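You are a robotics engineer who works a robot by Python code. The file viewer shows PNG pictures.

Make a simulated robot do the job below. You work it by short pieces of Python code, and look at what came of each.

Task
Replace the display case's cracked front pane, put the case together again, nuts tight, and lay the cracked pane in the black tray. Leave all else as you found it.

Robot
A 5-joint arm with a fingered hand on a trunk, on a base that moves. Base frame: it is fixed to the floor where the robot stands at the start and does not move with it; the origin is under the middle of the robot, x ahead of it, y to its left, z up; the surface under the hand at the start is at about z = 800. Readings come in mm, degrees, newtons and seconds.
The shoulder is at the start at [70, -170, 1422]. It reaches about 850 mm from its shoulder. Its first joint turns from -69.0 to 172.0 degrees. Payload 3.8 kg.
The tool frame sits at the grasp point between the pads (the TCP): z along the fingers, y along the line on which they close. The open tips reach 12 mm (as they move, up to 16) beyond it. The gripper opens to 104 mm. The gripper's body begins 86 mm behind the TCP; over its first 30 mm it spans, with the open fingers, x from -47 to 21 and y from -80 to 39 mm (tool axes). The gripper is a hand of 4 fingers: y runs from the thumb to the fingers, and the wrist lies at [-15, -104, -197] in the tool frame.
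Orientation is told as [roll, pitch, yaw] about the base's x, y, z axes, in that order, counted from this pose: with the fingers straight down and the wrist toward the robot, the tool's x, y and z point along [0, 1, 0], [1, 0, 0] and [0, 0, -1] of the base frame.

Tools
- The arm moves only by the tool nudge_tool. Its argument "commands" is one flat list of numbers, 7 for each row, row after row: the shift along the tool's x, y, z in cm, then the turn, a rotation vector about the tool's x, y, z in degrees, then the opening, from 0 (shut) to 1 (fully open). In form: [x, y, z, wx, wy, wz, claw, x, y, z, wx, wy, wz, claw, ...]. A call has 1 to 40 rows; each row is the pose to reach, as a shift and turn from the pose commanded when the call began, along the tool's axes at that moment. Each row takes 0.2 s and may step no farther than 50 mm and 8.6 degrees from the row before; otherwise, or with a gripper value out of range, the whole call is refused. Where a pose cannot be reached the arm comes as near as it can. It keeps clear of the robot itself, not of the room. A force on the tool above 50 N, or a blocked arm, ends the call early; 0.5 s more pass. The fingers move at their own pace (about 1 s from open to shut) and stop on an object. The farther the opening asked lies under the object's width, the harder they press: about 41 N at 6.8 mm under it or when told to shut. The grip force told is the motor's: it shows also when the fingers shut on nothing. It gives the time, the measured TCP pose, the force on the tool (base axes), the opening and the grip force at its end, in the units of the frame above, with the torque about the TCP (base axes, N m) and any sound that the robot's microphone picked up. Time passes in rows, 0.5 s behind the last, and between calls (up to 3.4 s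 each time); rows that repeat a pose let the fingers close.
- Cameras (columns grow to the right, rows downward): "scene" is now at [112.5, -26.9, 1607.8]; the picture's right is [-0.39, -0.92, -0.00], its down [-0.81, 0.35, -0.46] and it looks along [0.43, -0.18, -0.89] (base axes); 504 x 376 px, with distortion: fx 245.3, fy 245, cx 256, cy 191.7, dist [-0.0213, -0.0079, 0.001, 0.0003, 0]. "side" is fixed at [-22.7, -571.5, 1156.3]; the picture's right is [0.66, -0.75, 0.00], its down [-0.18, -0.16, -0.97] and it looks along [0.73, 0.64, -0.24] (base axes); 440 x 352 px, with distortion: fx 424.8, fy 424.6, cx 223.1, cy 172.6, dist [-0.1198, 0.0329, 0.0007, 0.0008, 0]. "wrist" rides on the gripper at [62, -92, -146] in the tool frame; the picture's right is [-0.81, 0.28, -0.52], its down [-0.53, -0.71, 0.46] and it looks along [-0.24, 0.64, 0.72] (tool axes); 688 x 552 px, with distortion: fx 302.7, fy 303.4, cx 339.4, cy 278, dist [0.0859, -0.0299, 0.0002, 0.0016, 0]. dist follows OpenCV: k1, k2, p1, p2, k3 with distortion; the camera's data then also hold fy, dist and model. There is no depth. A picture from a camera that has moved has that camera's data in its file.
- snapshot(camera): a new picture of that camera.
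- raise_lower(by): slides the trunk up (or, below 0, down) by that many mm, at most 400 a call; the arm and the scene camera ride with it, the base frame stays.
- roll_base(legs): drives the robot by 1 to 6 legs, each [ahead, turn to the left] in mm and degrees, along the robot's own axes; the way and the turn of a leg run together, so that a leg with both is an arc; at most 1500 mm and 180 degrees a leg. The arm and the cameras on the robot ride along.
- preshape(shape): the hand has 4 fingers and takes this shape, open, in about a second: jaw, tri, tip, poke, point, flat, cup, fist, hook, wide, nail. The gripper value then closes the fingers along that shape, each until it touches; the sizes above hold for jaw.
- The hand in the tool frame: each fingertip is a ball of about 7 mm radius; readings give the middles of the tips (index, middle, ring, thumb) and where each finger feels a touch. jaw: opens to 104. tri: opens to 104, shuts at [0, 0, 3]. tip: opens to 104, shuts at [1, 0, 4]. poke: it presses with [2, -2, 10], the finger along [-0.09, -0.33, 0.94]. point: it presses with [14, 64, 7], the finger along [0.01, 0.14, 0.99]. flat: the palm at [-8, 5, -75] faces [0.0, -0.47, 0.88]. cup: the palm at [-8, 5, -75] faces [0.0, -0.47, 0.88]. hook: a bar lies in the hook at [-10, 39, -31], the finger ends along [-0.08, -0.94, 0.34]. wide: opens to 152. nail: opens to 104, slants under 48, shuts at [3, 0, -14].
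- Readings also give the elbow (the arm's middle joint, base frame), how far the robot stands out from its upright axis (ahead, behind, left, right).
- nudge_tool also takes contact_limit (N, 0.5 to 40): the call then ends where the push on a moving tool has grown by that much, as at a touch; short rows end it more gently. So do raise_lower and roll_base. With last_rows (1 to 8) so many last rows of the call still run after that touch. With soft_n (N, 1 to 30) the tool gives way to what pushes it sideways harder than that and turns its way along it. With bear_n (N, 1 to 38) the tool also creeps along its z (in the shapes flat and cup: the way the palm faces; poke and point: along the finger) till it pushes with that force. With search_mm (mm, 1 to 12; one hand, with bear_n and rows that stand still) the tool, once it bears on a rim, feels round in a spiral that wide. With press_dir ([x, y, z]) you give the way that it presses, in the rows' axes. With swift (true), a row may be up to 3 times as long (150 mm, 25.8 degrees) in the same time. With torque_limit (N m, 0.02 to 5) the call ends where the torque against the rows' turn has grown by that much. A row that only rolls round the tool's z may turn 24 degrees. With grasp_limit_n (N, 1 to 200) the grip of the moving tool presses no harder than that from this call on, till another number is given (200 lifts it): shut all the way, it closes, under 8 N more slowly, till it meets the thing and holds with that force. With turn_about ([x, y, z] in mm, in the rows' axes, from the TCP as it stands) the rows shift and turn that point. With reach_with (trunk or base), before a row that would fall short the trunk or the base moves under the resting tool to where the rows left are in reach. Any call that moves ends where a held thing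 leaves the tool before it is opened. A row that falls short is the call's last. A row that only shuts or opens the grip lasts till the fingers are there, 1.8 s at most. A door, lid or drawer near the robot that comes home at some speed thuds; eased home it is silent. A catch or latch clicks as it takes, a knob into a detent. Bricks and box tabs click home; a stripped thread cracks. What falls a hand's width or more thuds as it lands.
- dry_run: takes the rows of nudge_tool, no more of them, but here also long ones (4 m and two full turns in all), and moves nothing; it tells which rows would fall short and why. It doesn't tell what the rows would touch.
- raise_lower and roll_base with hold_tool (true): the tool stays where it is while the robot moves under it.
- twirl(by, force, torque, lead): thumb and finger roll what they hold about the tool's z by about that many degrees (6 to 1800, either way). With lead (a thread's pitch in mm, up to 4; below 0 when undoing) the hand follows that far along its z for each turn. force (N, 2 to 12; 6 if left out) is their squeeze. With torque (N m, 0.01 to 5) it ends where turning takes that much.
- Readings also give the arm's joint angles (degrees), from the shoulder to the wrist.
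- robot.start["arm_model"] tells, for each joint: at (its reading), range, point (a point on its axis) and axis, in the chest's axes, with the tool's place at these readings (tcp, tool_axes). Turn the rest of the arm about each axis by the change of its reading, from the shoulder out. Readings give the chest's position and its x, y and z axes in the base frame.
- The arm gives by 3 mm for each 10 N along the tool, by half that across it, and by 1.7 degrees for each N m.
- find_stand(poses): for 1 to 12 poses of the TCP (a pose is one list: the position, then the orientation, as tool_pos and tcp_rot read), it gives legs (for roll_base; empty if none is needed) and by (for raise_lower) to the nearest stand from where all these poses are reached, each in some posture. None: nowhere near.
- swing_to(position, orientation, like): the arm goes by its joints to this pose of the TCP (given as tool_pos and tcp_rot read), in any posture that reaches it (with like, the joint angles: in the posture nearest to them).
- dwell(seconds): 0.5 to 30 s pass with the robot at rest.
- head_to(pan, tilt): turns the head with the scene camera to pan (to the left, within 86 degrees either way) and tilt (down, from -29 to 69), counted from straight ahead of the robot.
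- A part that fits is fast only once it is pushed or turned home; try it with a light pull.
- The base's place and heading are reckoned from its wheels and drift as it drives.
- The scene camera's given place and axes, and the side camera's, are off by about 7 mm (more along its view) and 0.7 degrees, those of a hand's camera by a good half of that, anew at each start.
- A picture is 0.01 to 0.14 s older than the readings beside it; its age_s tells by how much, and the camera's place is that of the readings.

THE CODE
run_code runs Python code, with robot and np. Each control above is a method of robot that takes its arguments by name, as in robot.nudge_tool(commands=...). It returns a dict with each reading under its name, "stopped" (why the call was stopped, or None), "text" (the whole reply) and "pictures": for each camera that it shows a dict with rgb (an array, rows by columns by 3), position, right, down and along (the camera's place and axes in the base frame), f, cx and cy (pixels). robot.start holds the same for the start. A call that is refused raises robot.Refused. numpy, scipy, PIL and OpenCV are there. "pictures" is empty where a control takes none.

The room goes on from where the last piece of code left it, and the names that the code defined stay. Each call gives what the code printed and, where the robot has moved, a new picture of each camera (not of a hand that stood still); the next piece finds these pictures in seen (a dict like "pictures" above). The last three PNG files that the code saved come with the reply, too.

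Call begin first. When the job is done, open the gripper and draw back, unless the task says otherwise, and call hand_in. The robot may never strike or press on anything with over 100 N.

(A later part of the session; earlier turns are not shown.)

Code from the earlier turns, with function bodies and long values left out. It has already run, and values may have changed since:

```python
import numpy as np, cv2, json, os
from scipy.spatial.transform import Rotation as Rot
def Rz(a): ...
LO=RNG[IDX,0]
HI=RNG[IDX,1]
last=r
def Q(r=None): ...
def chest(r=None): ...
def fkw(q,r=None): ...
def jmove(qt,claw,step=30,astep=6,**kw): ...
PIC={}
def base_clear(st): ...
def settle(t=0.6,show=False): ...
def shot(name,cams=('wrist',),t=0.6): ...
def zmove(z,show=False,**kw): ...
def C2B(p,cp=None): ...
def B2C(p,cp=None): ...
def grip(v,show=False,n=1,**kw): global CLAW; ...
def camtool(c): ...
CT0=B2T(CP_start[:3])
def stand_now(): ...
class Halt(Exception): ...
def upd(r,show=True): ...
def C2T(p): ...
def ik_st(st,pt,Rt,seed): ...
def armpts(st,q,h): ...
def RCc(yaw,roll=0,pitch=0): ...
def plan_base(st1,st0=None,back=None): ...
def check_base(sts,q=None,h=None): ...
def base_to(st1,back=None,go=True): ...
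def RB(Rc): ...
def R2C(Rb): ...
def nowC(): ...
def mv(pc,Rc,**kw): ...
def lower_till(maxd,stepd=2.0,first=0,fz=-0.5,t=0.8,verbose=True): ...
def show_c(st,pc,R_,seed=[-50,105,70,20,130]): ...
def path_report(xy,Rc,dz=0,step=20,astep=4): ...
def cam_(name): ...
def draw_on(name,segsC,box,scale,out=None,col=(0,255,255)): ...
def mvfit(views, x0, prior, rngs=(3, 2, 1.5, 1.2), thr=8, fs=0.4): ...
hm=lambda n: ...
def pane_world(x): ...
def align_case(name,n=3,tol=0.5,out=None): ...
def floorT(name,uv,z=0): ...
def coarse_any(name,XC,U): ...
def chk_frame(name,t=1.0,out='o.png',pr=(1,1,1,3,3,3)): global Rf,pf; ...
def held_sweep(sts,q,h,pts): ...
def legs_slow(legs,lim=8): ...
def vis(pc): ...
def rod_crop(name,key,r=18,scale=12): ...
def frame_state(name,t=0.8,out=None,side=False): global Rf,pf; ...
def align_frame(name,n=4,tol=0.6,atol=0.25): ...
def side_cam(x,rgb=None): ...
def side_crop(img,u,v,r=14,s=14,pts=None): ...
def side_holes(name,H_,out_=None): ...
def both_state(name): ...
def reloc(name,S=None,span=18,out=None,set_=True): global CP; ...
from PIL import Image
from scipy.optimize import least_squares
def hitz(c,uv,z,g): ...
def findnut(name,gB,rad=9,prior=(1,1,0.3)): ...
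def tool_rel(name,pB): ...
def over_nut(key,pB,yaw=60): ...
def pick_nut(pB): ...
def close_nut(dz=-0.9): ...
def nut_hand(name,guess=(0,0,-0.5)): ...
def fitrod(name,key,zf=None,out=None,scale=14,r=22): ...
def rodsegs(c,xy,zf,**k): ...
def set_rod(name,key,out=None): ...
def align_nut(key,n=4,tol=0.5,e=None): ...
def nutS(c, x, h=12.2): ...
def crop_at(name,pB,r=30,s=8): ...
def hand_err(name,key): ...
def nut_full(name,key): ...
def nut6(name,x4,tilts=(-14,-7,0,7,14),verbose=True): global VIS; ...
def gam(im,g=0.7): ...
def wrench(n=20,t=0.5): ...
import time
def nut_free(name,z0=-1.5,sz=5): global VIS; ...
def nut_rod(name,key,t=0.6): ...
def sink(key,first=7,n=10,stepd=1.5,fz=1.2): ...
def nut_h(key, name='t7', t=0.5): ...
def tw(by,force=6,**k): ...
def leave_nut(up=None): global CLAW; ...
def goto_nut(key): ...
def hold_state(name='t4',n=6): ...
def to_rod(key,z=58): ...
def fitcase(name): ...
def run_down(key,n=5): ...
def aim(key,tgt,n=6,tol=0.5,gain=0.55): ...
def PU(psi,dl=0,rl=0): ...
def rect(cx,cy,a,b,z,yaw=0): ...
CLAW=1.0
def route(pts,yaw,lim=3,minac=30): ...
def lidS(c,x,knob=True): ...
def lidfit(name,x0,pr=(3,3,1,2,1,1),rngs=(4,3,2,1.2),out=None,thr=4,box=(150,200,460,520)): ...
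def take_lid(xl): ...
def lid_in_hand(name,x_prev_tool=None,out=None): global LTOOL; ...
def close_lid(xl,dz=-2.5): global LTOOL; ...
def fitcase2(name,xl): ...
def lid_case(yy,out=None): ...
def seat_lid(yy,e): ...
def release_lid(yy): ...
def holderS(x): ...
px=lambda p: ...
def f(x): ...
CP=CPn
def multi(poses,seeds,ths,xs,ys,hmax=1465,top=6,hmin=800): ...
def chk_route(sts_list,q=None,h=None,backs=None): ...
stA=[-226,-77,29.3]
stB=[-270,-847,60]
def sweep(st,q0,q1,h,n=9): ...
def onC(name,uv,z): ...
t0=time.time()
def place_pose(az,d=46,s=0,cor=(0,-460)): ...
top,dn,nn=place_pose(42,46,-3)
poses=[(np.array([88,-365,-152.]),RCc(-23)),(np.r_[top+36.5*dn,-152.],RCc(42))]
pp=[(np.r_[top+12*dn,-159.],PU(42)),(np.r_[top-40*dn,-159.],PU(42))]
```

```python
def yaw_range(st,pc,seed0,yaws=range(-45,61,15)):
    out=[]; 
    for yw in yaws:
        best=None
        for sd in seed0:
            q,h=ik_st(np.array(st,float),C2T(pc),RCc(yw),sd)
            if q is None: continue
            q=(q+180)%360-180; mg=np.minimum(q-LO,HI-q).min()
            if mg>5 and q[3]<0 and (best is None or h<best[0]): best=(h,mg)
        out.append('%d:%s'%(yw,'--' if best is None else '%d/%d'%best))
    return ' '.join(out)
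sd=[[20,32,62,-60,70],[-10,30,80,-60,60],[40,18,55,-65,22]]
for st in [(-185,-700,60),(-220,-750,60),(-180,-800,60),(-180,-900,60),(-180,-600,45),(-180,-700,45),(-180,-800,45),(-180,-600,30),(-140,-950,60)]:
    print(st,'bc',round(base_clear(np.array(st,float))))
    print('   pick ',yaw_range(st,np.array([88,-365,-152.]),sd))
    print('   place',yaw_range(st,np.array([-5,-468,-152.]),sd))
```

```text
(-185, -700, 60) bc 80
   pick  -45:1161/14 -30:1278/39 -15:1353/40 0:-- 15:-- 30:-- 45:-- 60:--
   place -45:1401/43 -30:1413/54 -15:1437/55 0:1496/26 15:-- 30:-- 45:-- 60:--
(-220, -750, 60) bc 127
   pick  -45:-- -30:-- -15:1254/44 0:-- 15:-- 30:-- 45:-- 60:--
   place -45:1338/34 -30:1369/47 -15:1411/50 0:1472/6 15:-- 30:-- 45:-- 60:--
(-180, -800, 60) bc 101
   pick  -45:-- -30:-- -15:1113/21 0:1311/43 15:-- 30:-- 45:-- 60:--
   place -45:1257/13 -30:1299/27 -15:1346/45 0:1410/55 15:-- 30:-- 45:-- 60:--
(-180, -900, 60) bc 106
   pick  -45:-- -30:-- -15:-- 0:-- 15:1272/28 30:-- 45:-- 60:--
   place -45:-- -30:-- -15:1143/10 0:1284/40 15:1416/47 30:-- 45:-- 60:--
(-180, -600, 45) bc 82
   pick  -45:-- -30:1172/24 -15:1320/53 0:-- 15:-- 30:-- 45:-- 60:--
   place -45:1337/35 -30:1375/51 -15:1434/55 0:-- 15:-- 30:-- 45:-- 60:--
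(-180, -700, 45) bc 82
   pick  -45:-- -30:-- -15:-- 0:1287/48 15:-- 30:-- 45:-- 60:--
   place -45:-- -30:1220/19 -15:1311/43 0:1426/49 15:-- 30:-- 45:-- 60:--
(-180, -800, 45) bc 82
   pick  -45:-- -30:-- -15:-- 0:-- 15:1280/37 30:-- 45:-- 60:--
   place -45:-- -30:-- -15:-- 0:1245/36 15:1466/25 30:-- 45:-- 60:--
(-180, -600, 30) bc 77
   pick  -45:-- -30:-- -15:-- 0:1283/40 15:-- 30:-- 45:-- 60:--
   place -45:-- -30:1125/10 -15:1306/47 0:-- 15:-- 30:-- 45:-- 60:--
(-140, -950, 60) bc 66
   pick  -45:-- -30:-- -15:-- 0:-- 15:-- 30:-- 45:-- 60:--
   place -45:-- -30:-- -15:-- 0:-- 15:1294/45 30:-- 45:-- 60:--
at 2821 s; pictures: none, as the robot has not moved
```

```python
t0=time.time()
def lay(az,ntop=(-60,-438)):
    dn=np.array([np.cos(np.radians(az)),np.sin(np.radians(az))]); nn=np.array([-dn[1],dn[0]])
    return np.array(ntop)-74.5*nn,dn,nn
for az,py in ((10,-18),(5,-22)):
    top,dn,nn=lay(az,(-55,-436))
    print(az,'top mid',top.round(),'grip',(top+36.5*dn).round(),'COM',(top+30*dn).round())
    poses=[(np.array([88,-365,-152.]),RCc(py)),(np.r_[top+36.5*dn,-152.],RCc(az))]
    o1=multi(poses,[[20,32,62,-60,70],[0,32,62,-50,70]],(60,75,90),range(-240,-100,20),range(-1050,-650,25),hmax=1450,top=5); print(time.time()-t0)
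```

```text
10 top mid [ -42. -509.] grip [  -6. -503.] COM [ -13. -504.]
[-140. -900.   75.] mg 34 bc 60 [(1240, [27.0, 41.0, 59.0, -81.0, 75.0]), (1450, [-9.0, 36.0, 61.0, -39.0, 75.0])]
[-140. -775.   75.] mg 32 bc 47 [(1410, [16.0, 38.0, 34.0, -48.0, 83.0]), (1446, [-29.0, 43.0, 67.0, -30.0, 90.0])]
[-140. -925.   75.] mg 19 bc 60 [(1132, [35.0, 43.0, 67.0, -96.0, 69.0]), (1440, [-6.0, 35.0, 62.0, -42.0, 73.0])]
14.306739091873169
5 top mid [ -49. -510.] grip [ -12. -507.] COM [ -19. -508.]
[-140. -850.   75.] mg 44 bc 60 [(1317, [21.0, 40.0, 50.0, -71.0, 82.0]), (1444, [-18.0, 39.0, 68.0, -41.0, 85.0])]
[-140. -825.   75.] mg 43 bc 60 [(1351, [19.0, 39.0, 45.0, -64.0, 84.0]), (1446, [-22.0, 40.0, 68.0, -39.0, 88.0])]
[-140. -800.   75.] mg 39 bc 60 [(1379, [17.0, 39.0, 41.0, -58.0, 85.0]), (1444, [-26.0, 42.0, 70.0, -37.0, 91.0])]
[-140. -875.   75.] mg 37 bc 60 [(1273, [24.0, 40.0, 55.0, -78.0, 80.0]), (1440, [-15.0, 38.0, 68.0, -44.0, 83.0])]
[-140. -775.   75.] mg 34 bc 47 [(1402, [16.0, 39.0, 36.0, -53.0, 86.0]), (1435, [-31.0, 45.0, 72.0, -36.0, 96.0])]
26.42679786682129
at 2821 s; pictures: none, as the robot has not moved
```

```python
ST2=np.array([-148,-850,75.])
for q in ([21,40,50,-71,82],[21,40,80,-71,82],[30,40,95,-71,82],[20,40,100,-60,82],[30,45,100,-71,82]):
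    a=armpts(ST2,np.array(q,float),1470); a0=armpts(np.array([0,0,0.]),np.array(q,float),1470); t=a0['tcp']+CT0
    print(q,{k:v.round().tolist() for k,v in a.items()},'rad',round(np.hypot(*t[:2])),'az',round(np.degrees(np.arctan2(t[1],t[0]))))
qT=np.array([30,40,85,-71,82.])
sweep(stand_now(),Q(),qT,1470)
legs,sts=plan_base(ST2,stand_now(),back=False); print(legs); check_base(sts,qT,1470)
P=np.array([armpts(s,qT,1470)['tcp'] for s in sts]); print(P[::4].round())
```

```text
[21, 40, 50, -71, 82] {'sh': [-451.0, -600.0, 508.0], 'el': [-209.0, -540.0, 276.0], 'wr': [-20.0, -341.0, 200.0], 'tcp': [83.0, -368.0, 3.0], 'cam': [22.0, -275.0, 148.0]} rad 761 az -55
[21, 40, 80, -71, 82] {'sh': [-451.0, -600.0, 508.0], 'el': [-209.0, -540.0, 276.0], 'wr': [-89.0, -285.0, 318.0], 'tcp': [46.0, -208.0, 157.0], 'cam': [-65.0, -196.0, 302.0]} rad 796 az -44
[30, 40, 95, -71, 82] {'sh': [-451.0, -600.0, 508.0], 'el': [-200.0, -506.0, 297.0], 'wr': [-133.0, -267.0, 437.0], 'tcp': [7.0, -125.0, 335.0], 'cam': [-123.0, -175.0, 453.0]} rad 811 az -37
[20, 40, 100, -60, 82] {'sh': [-451.0, -600.0, 508.0], 'el': [-210.0, -544.0, 274.0], 'wr': [-155.0, -288.0, 385.0], 'tcp': [-32.0, -123.0, 297.0], 'cam': [-161.0, -196.0, 404.0]} rad 783 az -35
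[30, 45, 100, -71, 82] {'sh': [-451.0, -600.0, 508.0], 'el': [-182.0, -522.0, 315.0], 'wr': [-133.0, -287.0, 469.0], 'tcp': [16.0, -141.0, 389.0], 'cam': [-127.0, -196.0, 490.0]} rad 809 az -38
el min [-338. -830.  297.] max [-275. -646.  548.]
wr min [-172. -680.  327.] max [ -84. -439.  401.]
tcp min [ -27. -583.  160.] max [  69. -369.  272.]
cam min [-134. -596.  306.] max [ -91. -357.  406.]
tcp [[-27.0, -555.0, 160.0], [16.0, -566.0, 193.0], [45.0, -577.0, 216.0], [63.0, -583.0, 227.0], [69.0, -575.0, 229.0], [66.0, -549.0, 227.0], [54.0, -504.0, 229.0], [31.0, -442.0, 242.0], [-3.0, -369.0, 272.0]]
[[0, np.float64(-54.017203130762)], [np.float64(154.4506632465685), 0], [0, np.float64(70.41687233445879)]]
base clear 65 arm-sheet [554. 404. 348. 371. 306.] max C x 194 low z 272
[[   -3.  -369.   272.]
 [   41.  -648.   272.]
 [  -11.  -926.   272.]
 [ -110. -1114.   272.]
 [  -78. -1111.   272.]
 [  -45. -1109.   272.]
 [  -13. -1106.   272.]
 [   19. -1103.   272.]
 [   44. -1101.   272.]
 [  184.  -762.   272.]
 [  163.  -396.   272.]]
at 2821 s; pictures: none, as the robot has not moved
```

```python
base_to(ST2,back=False,go=False)
sweep(ST2,Q(),[21,40,80,-71,82],1470)
sweep(ST2,[21,40,80,-71,82],[21,40,50,-71,82],1470,5)
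print('alt via'); qv=np.array([-10,70,105,-45,100.]); sweep(ST2,Q(),qv,1470,6); sweep(ST2,qv,[21,40,80,-71,82],1470,6)
```

```text
legs [[0.0, -54.0], [154.5, 0.0], [0.0, 70.4]]
base clear 65 arm-sheet [726. 552. 460. 496. 466.] max C x 130 low z 160
el min [-209. -683.  276.] max [-112. -540.  548.]
wr min [ -89. -483.  287.] max [  49. -285.  359.]
tcp min [  46. -361.  151.] max [ 180. -208.  204.]
cam min [ -65. -404.  270.] max [  21. -196.  309.]
tcp [[73.0, -332.0, 160.0], [120.0, -338.0, 187.0], [155.0, -349.0, 202.0], [175.0, -359.0, 204.0], [180.0, -361.0, 194.0], [170.0, -348.0, 177.0], [143.0, -317.0, 160.0], [102.0, -269.0, 151.0], [46.0, -208.0, 157.0]]
el min [-209. -540.  276.] max [-209. -540.  276.]
wr min [ -89. -341.  200.] max [ -20. -285.  318.]
tcp min [  46. -368.    3.] max [  83. -208.  157.]
cam min [ -65. -275.  148.] max [  22. -196.  302.]
tcp [[46.0, -208.0, 157.0], [63.0, -242.0, 114.0], [75.0, -280.0, 74.0], [82.0, -322.0, 37.0], [83.0, -368.0, 3.0]]
alt via
el min [-141. -682.  388.] max [-112. -576.  548.]
wr min [-109. -450.  336.] max [  43. -393.  358.]
tcp min [  13. -332.  160.] max [  78. -231.  259.]
cam min [-130. -389.  302.] max [ -22. -302.  349.]
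tcp [[73.0, -332.0, 160.0], [78.0, -322.0, 174.0], [74.0, -306.0, 188.0], [61.0, -285.0, 205.0], [41.0, -259.0, 228.0], [13.0, -231.0, 259.0]]
el min [-209. -674.  276.] max [-141. -540.  388.]
wr min [-109. -393.  318.] max [ -81. -285.  354.]
tcp min [  13. -242.  157.] max [  75. -208.  259.]
cam min [-130. -302.  302.] max [ -61. -196.  349.]
tcp [[13.0, -231.0, 259.0], [47.0, -238.0, 250.0], [68.0, -242.0, 232.0], [75.0, -240.0, 208.0], [67.0, -229.0, 182.0], [46.0, -208.0, 157.0]]
at 2821 s; pictures: none, as the robot has not moved
```

```python
base_to(ST2,back=False)
shot('S1'); x=reloc('S1',span=14,out='a.png'); print(stand_now())
```

```text
legs [[0.0, -54.0], [154.5, 0.0], [0.0, 70.4]]
base clear 65 arm-sheet [726. 552. 460. 496. 466.] max C x 130 low z 160
t 2828.4 pos [600.1, -452.8, 1121.4] rot [0.0, 0.1, 74.2] F [0.3, 0.4, 0.2] w 42.4 g 0.2 q [-55.7, 109.7, 70.8, 13.0, 117.4] h 1468.7 base [-55.4, -849.5, 83.7]  
stand [-144.38 -849.18   76.38]
S1 case [ 488.94 -146.81  961.61    7.85] med 0.2 372 shift [-3.4  3.5 -0.5  0.5]
[-146.91 -847.6    75.88]
at 2830 s; pictures: scene, wrist, side, a.png
```

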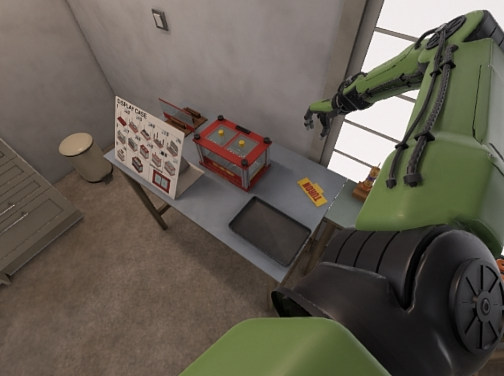

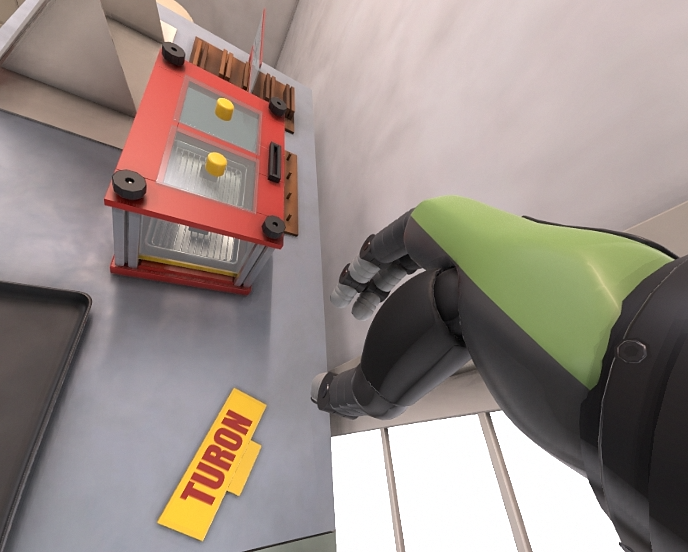

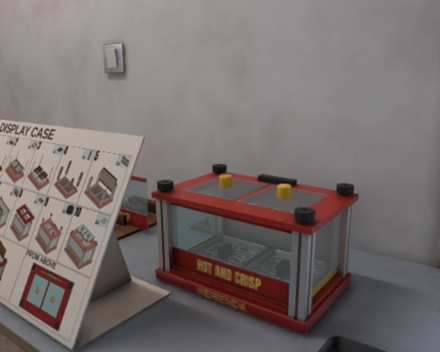

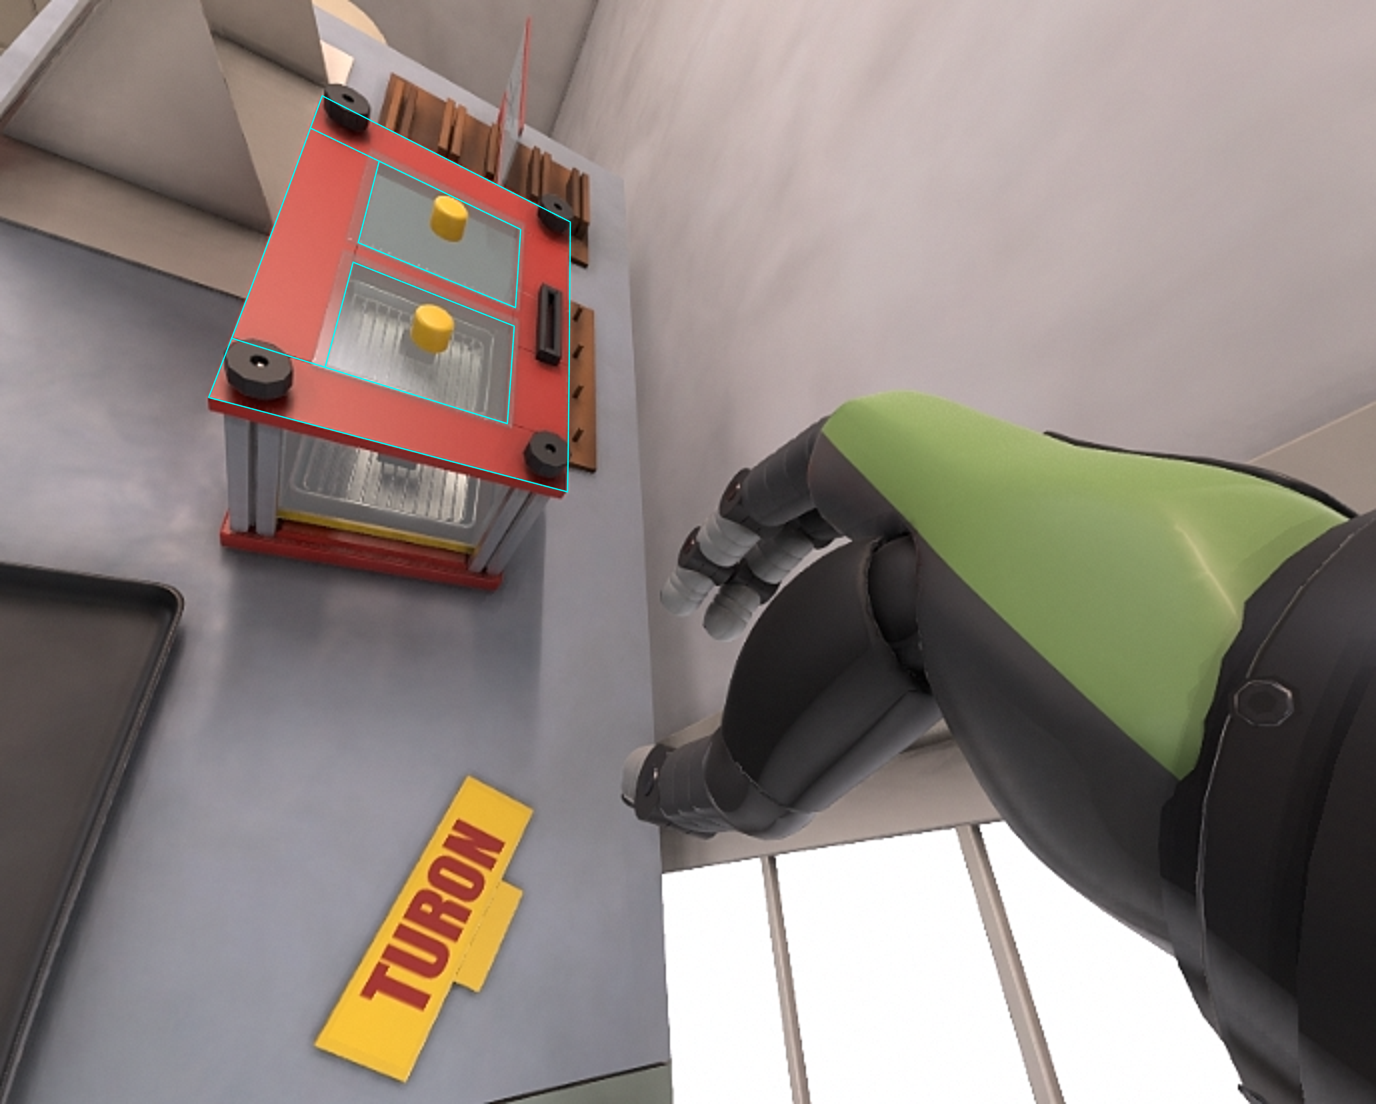

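```python
def jgo(q,lim=6,step=25,astep=5):
    r=jmove(np.array(q,float),CLAW,step=step,astep=astep,contact_limit=lim); settle(.6)
    print('q',Q().round(1),'tcp',nowC()[0].round(),'h',chest()[0][2],'F',last['mean force'])
    err=np.abs(Q()-q).max()
    if err>4: raise Halt('joint error %.1f'%err)
print(CLAW)
jgo(qv); jgo([21,40,80,-71,82])
```

```text
0.42
t 2837.4 pos [526.5, -362.7, 1219.7] rot [25.0, -30.5, 33.3] F [-0.1, -0.5, 0.7] w 42.4 g 0.0 q [-9.9, 69.9, 104.6, -44.5, 99.9] h 1468.9 base [-55.4, -849.4, 83.6]  
q [ -9.9  69.9 104.6 -44.5  99.9] tcp [   8. -219.  258.] h 1468.9 F [-0.13, -0.07, -0.25]
t 2844.8 pos [554.6, -335.2, 1118.4] rot [22.4, -7.7, 3.4] F [0.5, -0.7, 0.0] w 42.4 g 0.0 q [20.9, 40.0, 80.2, -71.3, 82.0] h 1469.4 base [-55.4, -849.4, 83.6]  
q [ 20.8  40.   80.4 -71.4  82.1] tcp [  39. -196.  156.] h 1469.4 F [0.09, -0.06, -0.2]
at 2845 s; pictures: scene, wrist, side
```

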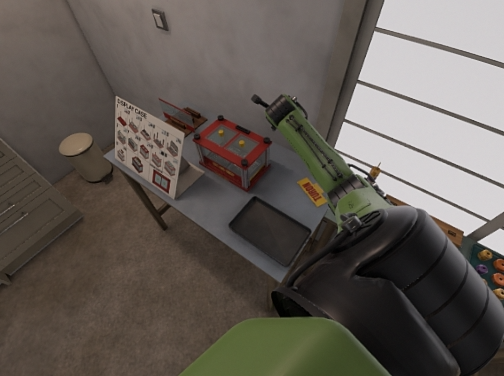

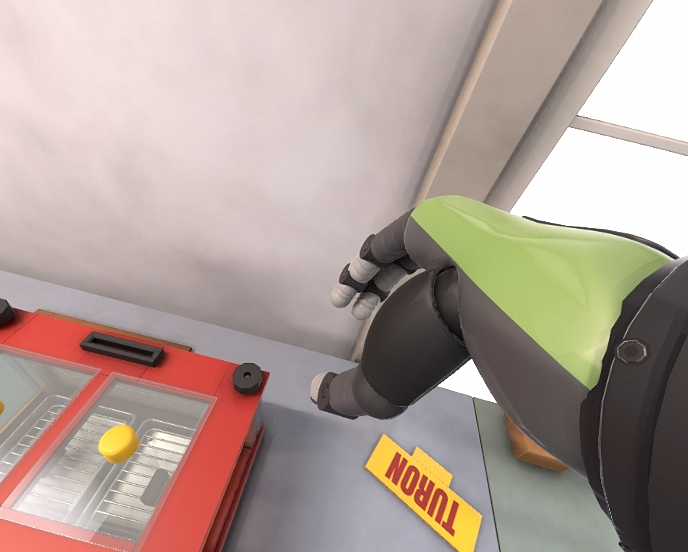

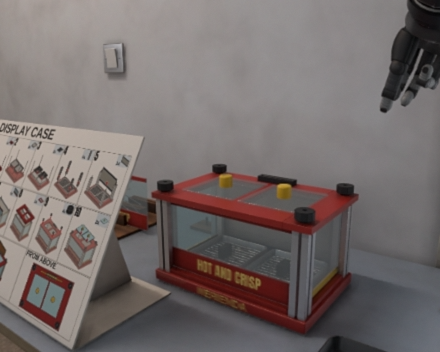

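```python
SD=np.array([74.5,53.3,28.0,20.0,4.0])
def sign_outline(d):
    L,H,TW,TH,t=d
    return np.array([[0,-L],[H,-L],[H,-TW],[H+TH,-TW],[H+TH,TW],[H,TW],[H,L],[0,L]],float)
def signS(c,p,Rm,d=None):
    d=SD if d is None else d
    P=sign_outline(d); cl=Rm.T@(c['position']-p); S=[]; t=d[4]
    front=cl[2]>-t/2
    for i in range(8):
        a,b=P[i],P[(i+1)%8]; e=b-a; n=np.array([e[1],-e[0]])
        facing=(cl[:2]-a)@n>0
        z=(-t if facing else 0) if front else (0 if facing else -t)
        u=e/np.linalg.norm(e)
        S.append((np.r_[a+u*1.5,z],np.r_[b-u*1.5,z]))
    return np.array(S)@Rm.T+p
st=stand_now()
q,h=ik_st(st,C2T(np.array([86,-362,-152.])),RCc(-22),[21,40,50,-71,82]); print(q,h)
sweep(st,Q(),q,chest()[0][2],5)
jgo(q); shot('S2')
zmove(CP[2]-95,contact_limit=3); shot('S3')
def fitflat(names,x0,free=False,pr=(6,6,1.0,4)):
    views=[(cam_(n),(lambda x,n=n: signS(cam_(n),np.r_[x[:3]],Rz(x[3]),x[4:] if free else None)),hm(n)) for n in names]
    x,med,E,sd=mvfit(views,np.r_[x0,SD] if free else x0,np.r_[pr,[2,2,2,2,1.5]] if free else pr,rngs=(6,4,2,1.2),thr=8)
    return x,med,sum(len(e) for e in E),sd
g=np.r_[C2B([53.5,-351,-157]),CP[3]-23]
for n in ('S1','S2','S3'):
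    xs,med,n_,sd=fitflat([n],g); print(n,B2C(xs[:3]).round(1),round(xs[3]-CP[3],2),round(med,2),n_)
xs,med,n_,sd=fitflat(['S3'],xs,free=True,pr=(3,3,0.5,2)); print(B2C(xs[:3]).round(1),xs[3]-CP[3],xs[4:].round(2),sd.round(2),med)
draw_on('S3',[(B2C(a),B2C(b)) for a,b in signS(cam_('S3'),xs[:3],Rz(xs[3]),xs[4:])],(150,250,450,520),4,'a.png');
```

```text
[ 21.89  39.99  46.08 -68.07  82.41] 1324.2569820198257
el min [-210. -533.  275.] max [-209. -528.  277.]
wr min [ -95. -337.  190.] max [ -17. -275.  317.]
tcp min [  39. -362.   -7.] max [  86. -197.  156.]
cam min [ -72. -270.  139.] max [  25. -186.  301.]
tcp [[39.0, -197.0, 156.0], [60.0, -230.0, 111.0], [75.0, -269.0, 68.0], [84.0, -314.0, 29.0], [86.0, -362.0, -7.0]]
t 2855.5 pos [623.5, -489.6, 957.0] rot [0.1, 0.1, -14.1] F [-0.3, 0.7, -0.2] w 42.4 g 0.0 q [22.3, 40.0, 45.8, -68.0, 82.2] h 1469.4 base [-55.4, -849.4, 83.6]  
q [ 22.1  40.   46.  -68.   82.3] tcp [  86. -360.   -5.] h 1469.4 F [-0.13, 0.27, -0.73]
S1 [  51.3 -351.7 -158.1] -25.47 0.08 88
S2 [  51.2 -352.1 -157.8] -25.5 0.09 74
S3 [  52.1 -352.4 -158.8] -25.42 0.13 71
[  52.2 -352.3 -158.8] -25.470465670421962 [74.57 52.7  27.06 17.7   3.83] [0.32 0.19 0.4  0.05 0.16 0.36 0.3  0.17 1.18] 0.07182463235986587
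at 2863 s; pictures: scene, wrist, side, a.png
```

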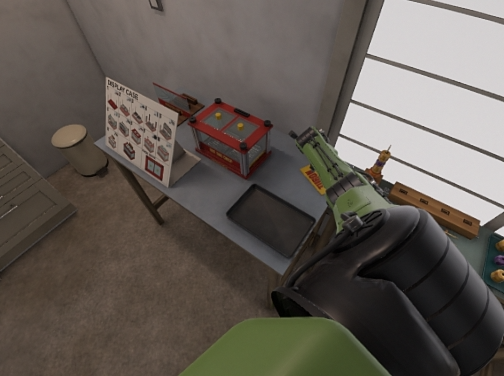

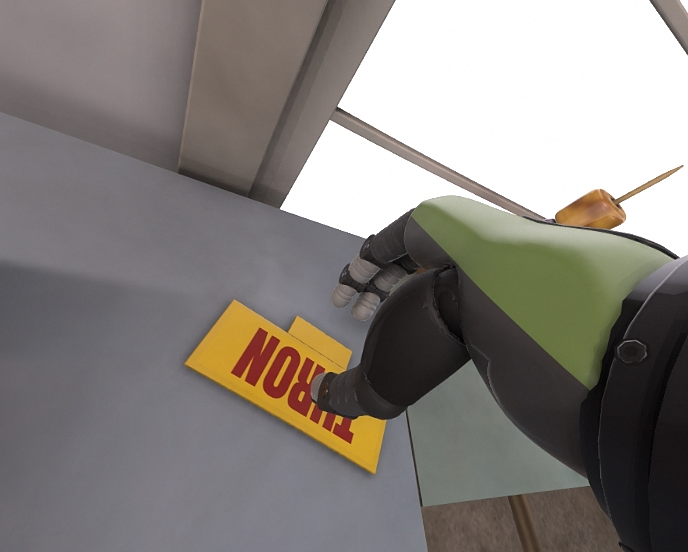

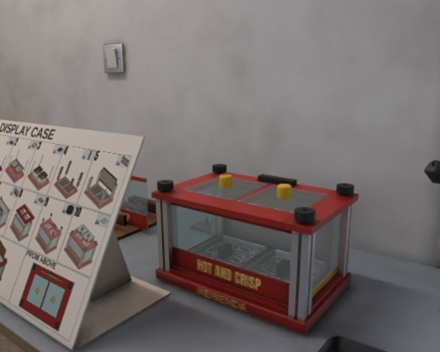

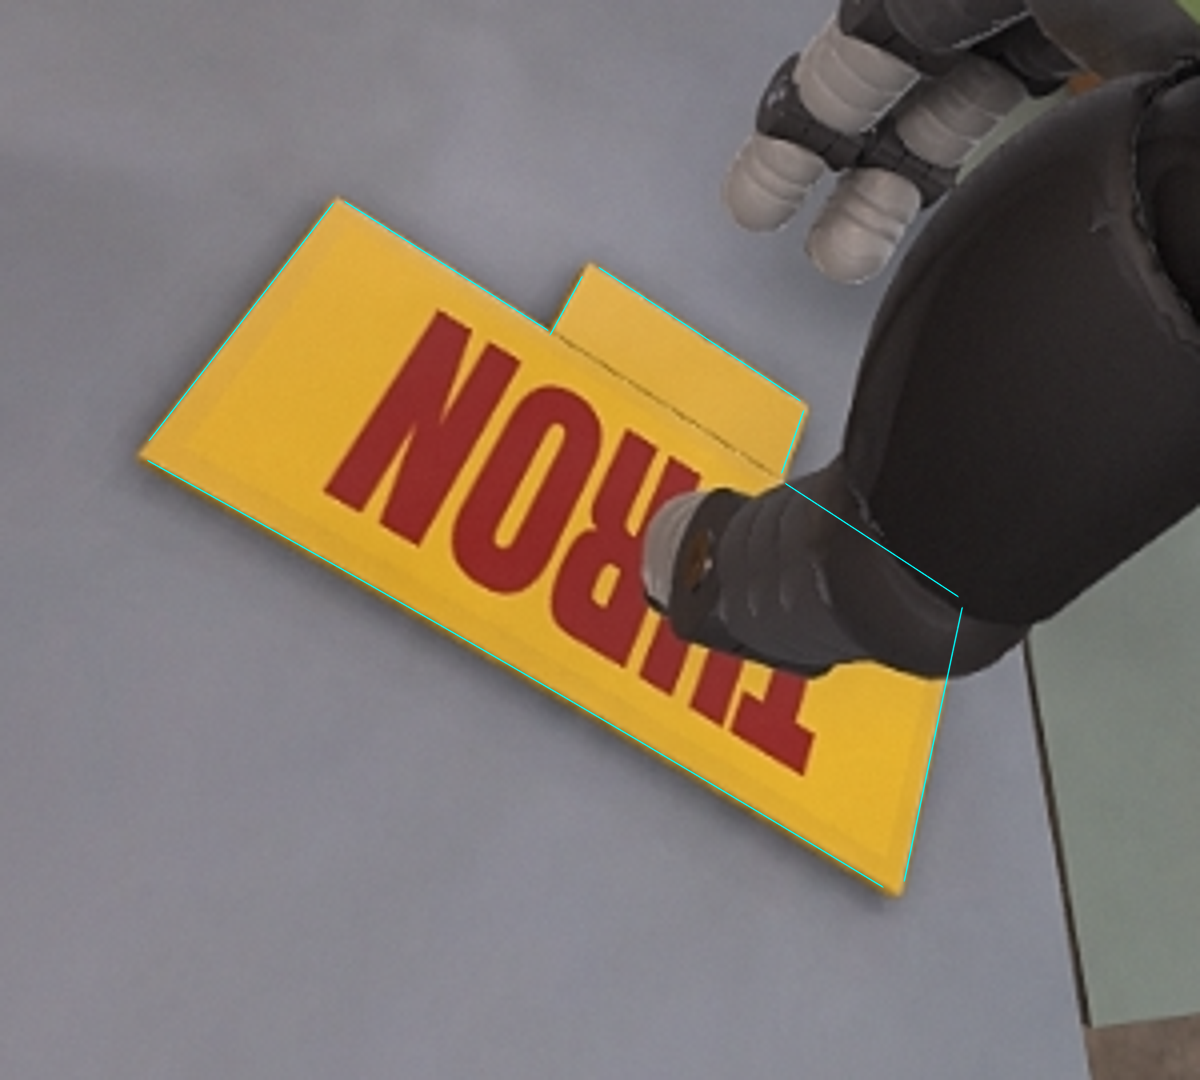

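```python
def signS(c,p,Rm,d=None):
    d=SD if d is None else d
    P=sign_outline(d); S=[]
    for i in range(8):
        a,b=P[i],P[(i+1)%8]; e=b-a; u=e/np.linalg.norm(e)
        S.append((np.r_[a+u*1.5,0],np.r_[b-u*1.5,0]))
    return np.array(S)@Rm.T+p
for n in ('S1','S2','S3'):
    x_,med,n_,sd=fitflat([n],np.r_[xs[:2],CP[2]-158.3,xs[3]],free=True,pr=(3,3,0.1,2)); print(n,B2C(x_[:3]).round(1),round(x_[3]-CP[3],2),x_[4:].round(2),round(med,2))
xs=x_[:4].copy(); SD[:4]=x_[4:8]
S=signS(cam_('S3'),xs[:3],Rz(xs[3])); S2=S-[0,0,3.0]; S3=S-[0,0,4.0]
im=draw_on('S3',[(B2C(a),B2C(b)) for a,b in S[7:]]+[(B2C(a),B2C(b)) for a,b in S3[7:]],(330,430,400,490),16)
Image.fromarray(gam(im,0.6)).save('a.png')
```

```text
S1 [  51.  -351.5 -158.3] -25.49 [74.54 53.67 27.95 17.64  4.  ] 0.07
S2 [  50.6 -351.9 -158.3] -25.52 [74.69 53.87 27.91 17.59  4.  ] 0.07
S3 [  51.1 -351.6 -158.3] -25.48 [74.34 53.7  27.68 17.57  4.  ] 0.07
at 2863 s; pictures: a.png
```

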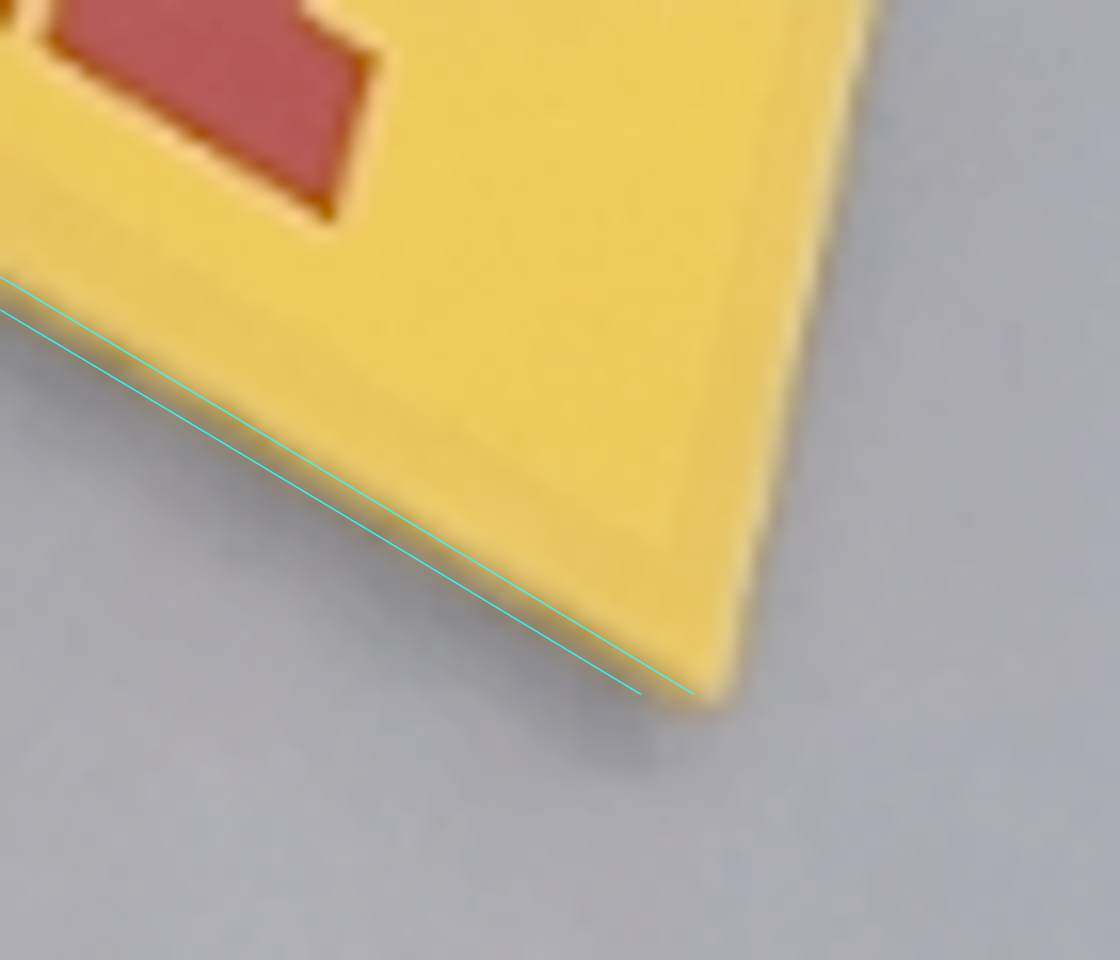

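```python
SD[:]=[74.5,53.8,27.8,17.6,3.5]
az=xs[3]; dnB=np.array([np.cos(np.radians(az)),np.sin(np.radians(az)),0]); gB=xs[:3]+35.7*dnB
print(B2C(gB),az-CP[3],show_c(stand_now(),B2C(gB),RCc(az-CP[3]),Q()))
grip(0.82); settle(.6); print(last['width'],last['fingertips'])
z,ac=path_report(B2C(gB)[:2],RCc(az-CP[3]))
assert z.min()>-130
mv(B2C(gB)[:2],RCc(az-CP[3]),contact_limit=3)
zmove(CP[2]-135,contact_limit=3); settle(.5)
def sign_rel(name,xs):
    shot(name); x,med,n_,sd=fitflat([name],xs,pr=(3,3,0.7,2)); p,R=camtool(PIC[name]['wrist'])
    g=x[:3]+35.7*np.array([np.cos(np.radians(x[3])),np.sin(np.radians(x[3])),0])
    hy=np.degrees(np.arctan2(R[1,1],R[0,1]))
    print('sign',B2C(x[:3]).round(1),'az %.1f'%(x[3]-CP[3]),'grip pt in tool',(R.T@(g-p)).round(1),'yaw err %.1f'%(x[3]-hy),'med',round(med,2),n_,'tilt',np.degrees(R[:2,2]).round(1))
    return x,(g-p)@Rz(CP[3]),x[3]-hy
xs,e,ea=sign_rel('S4',xs)
```

```text
[  83.35 -366.99 -158.3 ] -25.479271177405455 h1315 g1.6 mg44 ac383 bc67
84.8 [[8.9, 49.2, 3.8], [-9.5, 50.1, 3.9], [-25.1, -6.9, -55.5], [0.0, -49.8, 3.4]]
path z -95.0 -95.0 -91.0 -91.0 sheet [549. 384. 384. 366. 451.] mg 44 q [ 21.  40.  47. -71.  85.]
at [  84.3 -366.8  -91.1] q [ 22.  40.  47. -71.  85.] h 1382 F [0.2, -0.8, -0.6]
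sign [  50.4 -352.5 -158.2] az -25.5 grip pt in tool [-1.1 -0.5 23.8] yaw err -0.0 med 0.06 68 tilt [0.  0.1]
at 2870 s; pictures: scene, wrist, side
```

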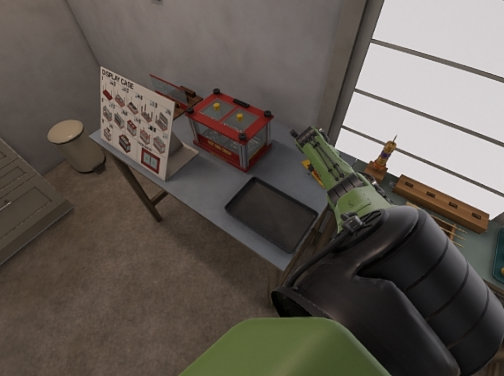

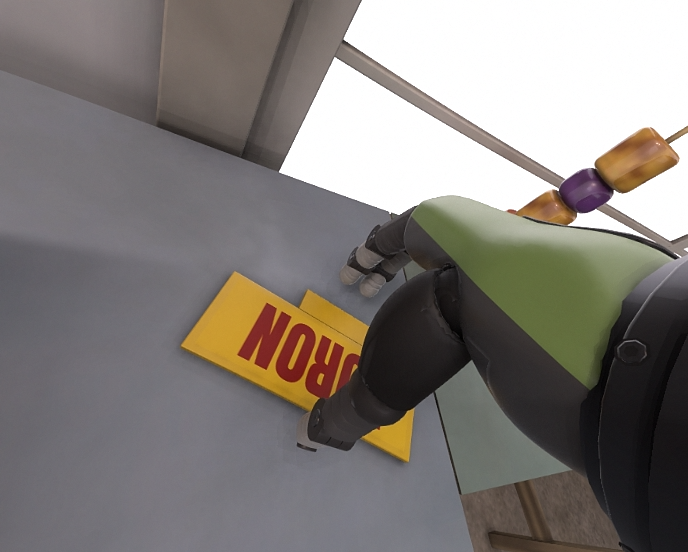

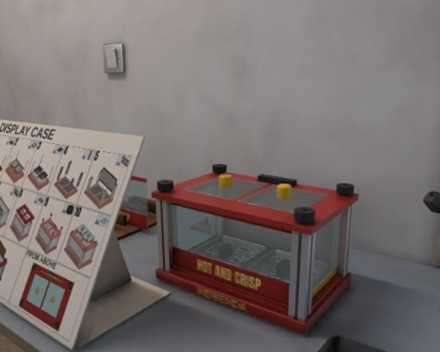

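```python
grip(0.77); settle(.5); print(last['width'],last['fingertips'])
F=lower_till(22,stepd=1.0,first=13,fz=1.0)
print(last.get('touch'))
xs,e,ea=sign_rel('S4',xs)
```

```text
77.6 [[9.7, 46.3, 3.8], [-9.2, 46.5, 2.9], [-25.1, -6.9, -55.5], [0.6, -48.0, 3.7]]
  z -148.2 F [0.04, -0.15, -0.02] M [-0.01, -0.02, 0.03]
  z -149.1 F [-0.05, -0.01, 0.01] M [-0.01, 0.0, 0.0]
  z -150.0 F [-0.04, 0.06, 0.37] M [0.0, -0.01, -0.01]
  z -150.3 F [-0.4, 0.18, 1.54] M [-0.01, -0.06, -0.01]
[None, [-12.4, 48.1, 12.0], None, None]
sign [  50.9 -352.1 -158.5] az -25.5 grip pt in tool [-1.  -0.4  8.8] yaw err 0.1 med 0.08 59 tilt [ 0.3 -0.1]
at 2879 s; pictures: scene, wrist, side
```

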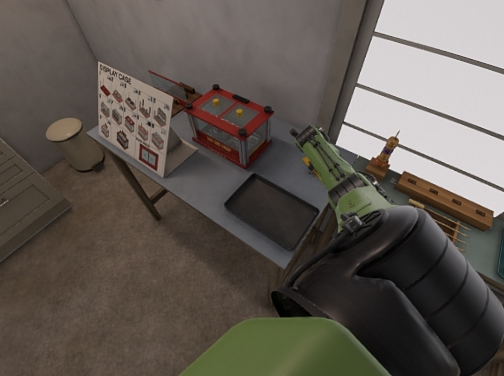

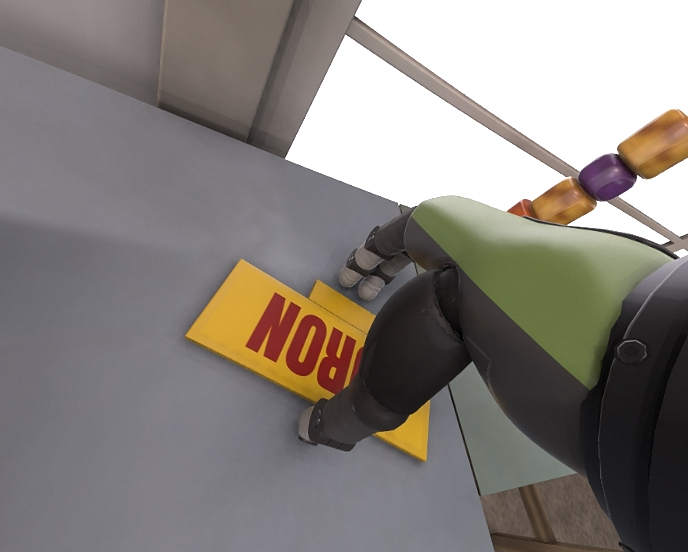

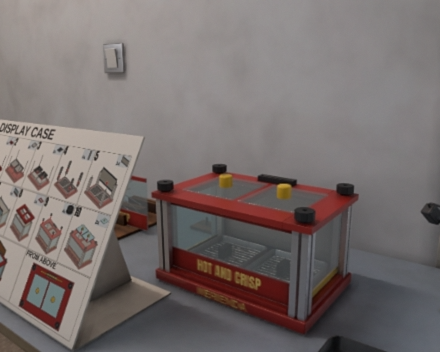

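```python
upd(robot.raise_lower(by=-1.2),False); settle(.8); print(last['mean force'],last.get('touch'))
grip(0.55,n=3,grasp_limit_n=5); settle(.8); print(last['width'],last['grasp_force'],last['mean force'],last.get('touch'),last['fingertips'])
xs,e,ea=sign_rel('S4',xs)
```

```text
[-0.1, 0.18, 2.24] [None, [-11.8, 48.9, 11.3], None, None]
54.5 0.6 [1.77, -1.04, 7.55] [[8.8, 32.8, 10.4], [-7.3, 33.8, 10.9], None, [-0.1, -36.8, 10.0]] [[8.3, 33.1, 3.7], [-9.1, 34.7, 3.9], [-24.7, -7.2, -59.9], [0.1, -36.0, 2.8]]
sign [  50.6 -351.2 -159. ] az -25.5 grip pt in tool [-2.7 -1.9 10.5] yaw err 0.1 med 0.06 60 tilt [0.5 0.2]
at 2884 s; pictures: scene, wrist, side
```

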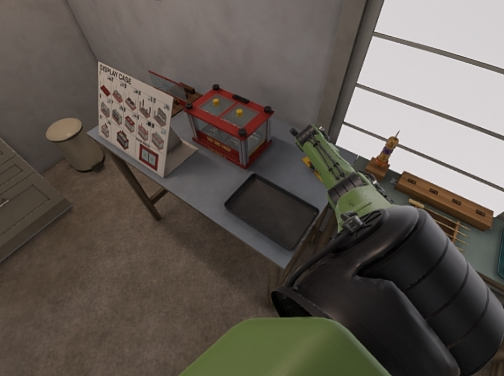

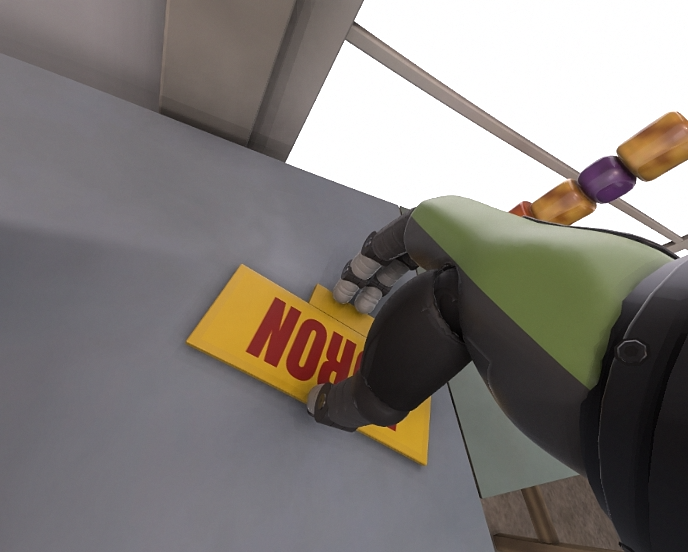

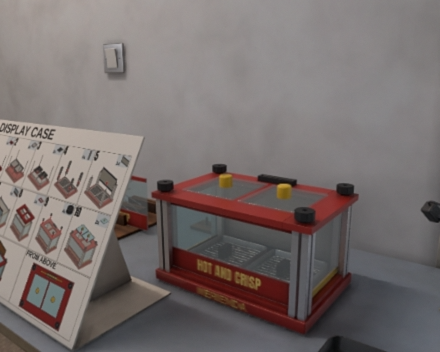

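```python
upd(robot.raise_lower(by=35.0),False); settle(.6)
r=upd(robot.preshape(shape='poke'),False); CLAW=1.0; settle(.6); print(last['width'],last['fingertips'],last['shape'])
xs,e,ea=sign_rel('S4',xs)
PK=np.array([2,-2,3.0])
def ik_pos(pB,q,pt=None,Rref=None,w=60.0):
    # place the tool point pt at pB; keep the orientation as near Rref as the rest allows
    pt=PK if pt is None else pt; q=np.array(q,float)
    def res(q):
        p,R=fkw(q); return np.r_[(p+R@pt-pB)*30,Rot.from_matrix(R@Rref.T).as_rotvec()*w*np.array([1,1,0.25])]
    s=least_squares(res,q,bounds=(LO+4,HI-4)); return s.x
def drag_plan(dC,stepm=4.0,pt=None):
    pt=PK if pt is None else pt
    q=Q(); p,R=fkw(q); p0=p+R@pt; d=Rz(CP[3])@np.r_[dC,0]; n=max(1,int(np.ceil(np.linalg.norm(d)/stepm)))
    Rref=RB(RCc(np.degrees(np.arctan2(*(R2C(R)[[1,0],1])))))
    qs=[q]; ps=[(p,R)]
    for i in range(1,n+1):
        q=ik_pos(p0+d*i/n,q,pt,Rref); qs.append(q); ps.append(fkw(q))
    return qs,ps
for d in ([-20,-30],[-90,-135]):
    qs,ps=drag_plan(np.array(d,float),10); print(d,qs[-1].round(),R2C(ps[-1][1]).round(2).tolist())
```

```text
t 2884.9 pos [623.9, -497.5, 831.7] rot [-0.2, -0.1, -17.7] F [0.1, -0.5, -0.1] w 57.1 g 0.0 q [21.6, 40.3, 47.4, -71.3, 85.3] h 1341.9 base [-55.4, -849.4, 83.6] STOP the held thing left the tool; the commanded pose is now the measured one
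Traceback (most recent call last):
  File "code299", line 2, in <module>
    upd(robot.raise_lower(by=35.0),False); settle(.6)
    ~~~^^^^^^^^^^^^^^^^^^^^^^^^^^^^^^^^^^
  File "code69", line 8, in upd
    if 'left the tool' in s: brief(r); raise Halt(s)
                                       ^^^^^^^^^^^^^
Halt: the held thing left the tool; the commanded pose is now the measured one
at 2885 s; pictures: scene, wrist, side
```

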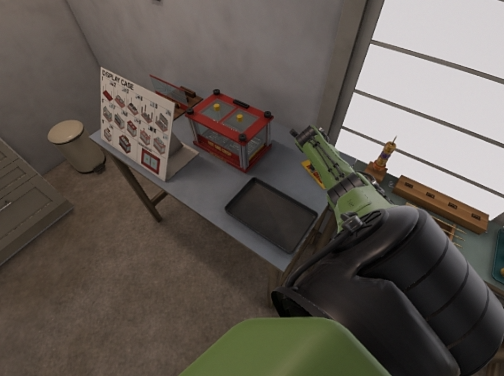

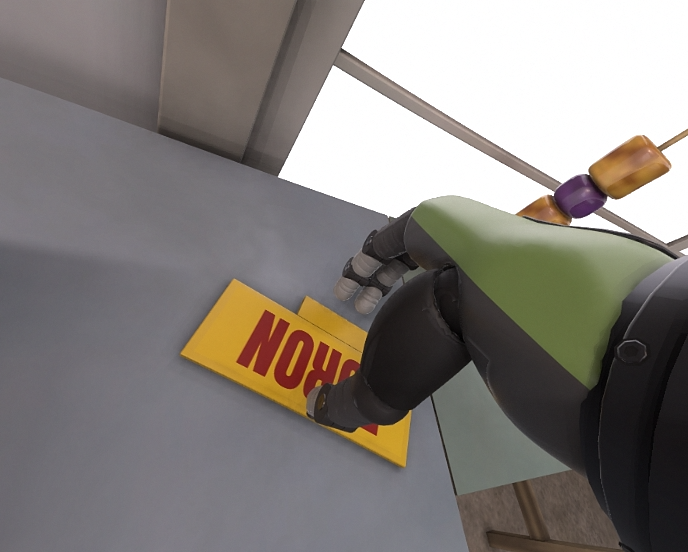

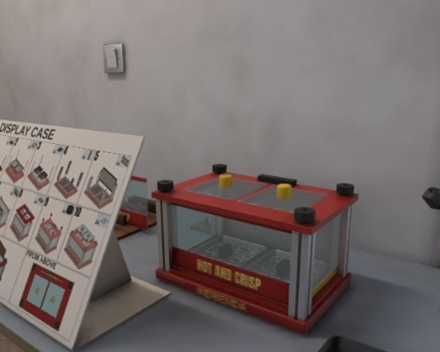

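```python
upd(robot.raise_lower(by=20.0),False); settle(.6)
r=upd(robot.preshape(shape='poke'),False); CLAW=1.0; settle(.6); print(last['width'],last['fingertips'],last['shape'])
xs,e,ea=sign_rel('S4',xs)
PK=np.array([2,-2,3.0])
def ik_pos(pB,q,pt=None,Rref=None,w=60.0):
    pt=PK if pt is None else pt; q=np.array(q,float)
    def res(q):
        p,R=fkw(q); return np.r_[(p+R@pt-pB)*30,Rot.from_matrix(R@Rref.T).as_rotvec()*w*np.array([1,1,0.25])]
    s=least_squares(res,q,bounds=(LO+4,HI-4)); return s.x
def drag_plan(dC,stepm=4.0,pt=None):
    pt=PK if pt is None else pt
    q=Q(); p,R=fkw(q); p0=p+R@pt; d=Rz(CP[3])@np.r_[dC,0]; n=max(1,int(np.ceil(np.linalg.norm(d)/stepm)))
    Rref=RB(RCc(np.degrees(np.arctan2(*(R2C(R)[[1,0],1])))))
    qs=[q]; ps=[(p,R)]
    for i in range(1,n+1):
        q=ik_pos(p0+d*i/n,q,pt,Rref); qs.append(q); ps.append(fkw(q))
    return qs,ps
for d in ([-20,-30],[-90,-135]):
    qs,ps=drag_plan(np.array(d,float),10); print(d,qs[-1].round(),R2C(ps[-1][1]).round(2).tolist())
```

```text
0.0 [[3.0, -2.0, 2.0], [-8.6, -3.5, -47.0], [-25.3, -6.4, -55.5], [6.8, -4.3, -40.9]] poke
sign [  48.6 -351.6 -159.2] az -25.6 grip pt in tool [-2.2 -2.3 48.9] yaw err 0.0 med 0.07 72 tilt [ 0.3 -0.1]
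[-20, -30] [ 15.  41.  57. -81.  95.] [[0.55, 0.84, 0.03], [0.84, -0.54, -0.04], [-0.01, 0.05, -1.0]]
[-90, -135] [-29.  53.  96. -75. 112.] [[0.21, 0.96, 0.19], [0.98, -0.21, -0.02], [0.02, 0.19, -0.98]]
at 2889 s; pictures: scene, wrist, side
```

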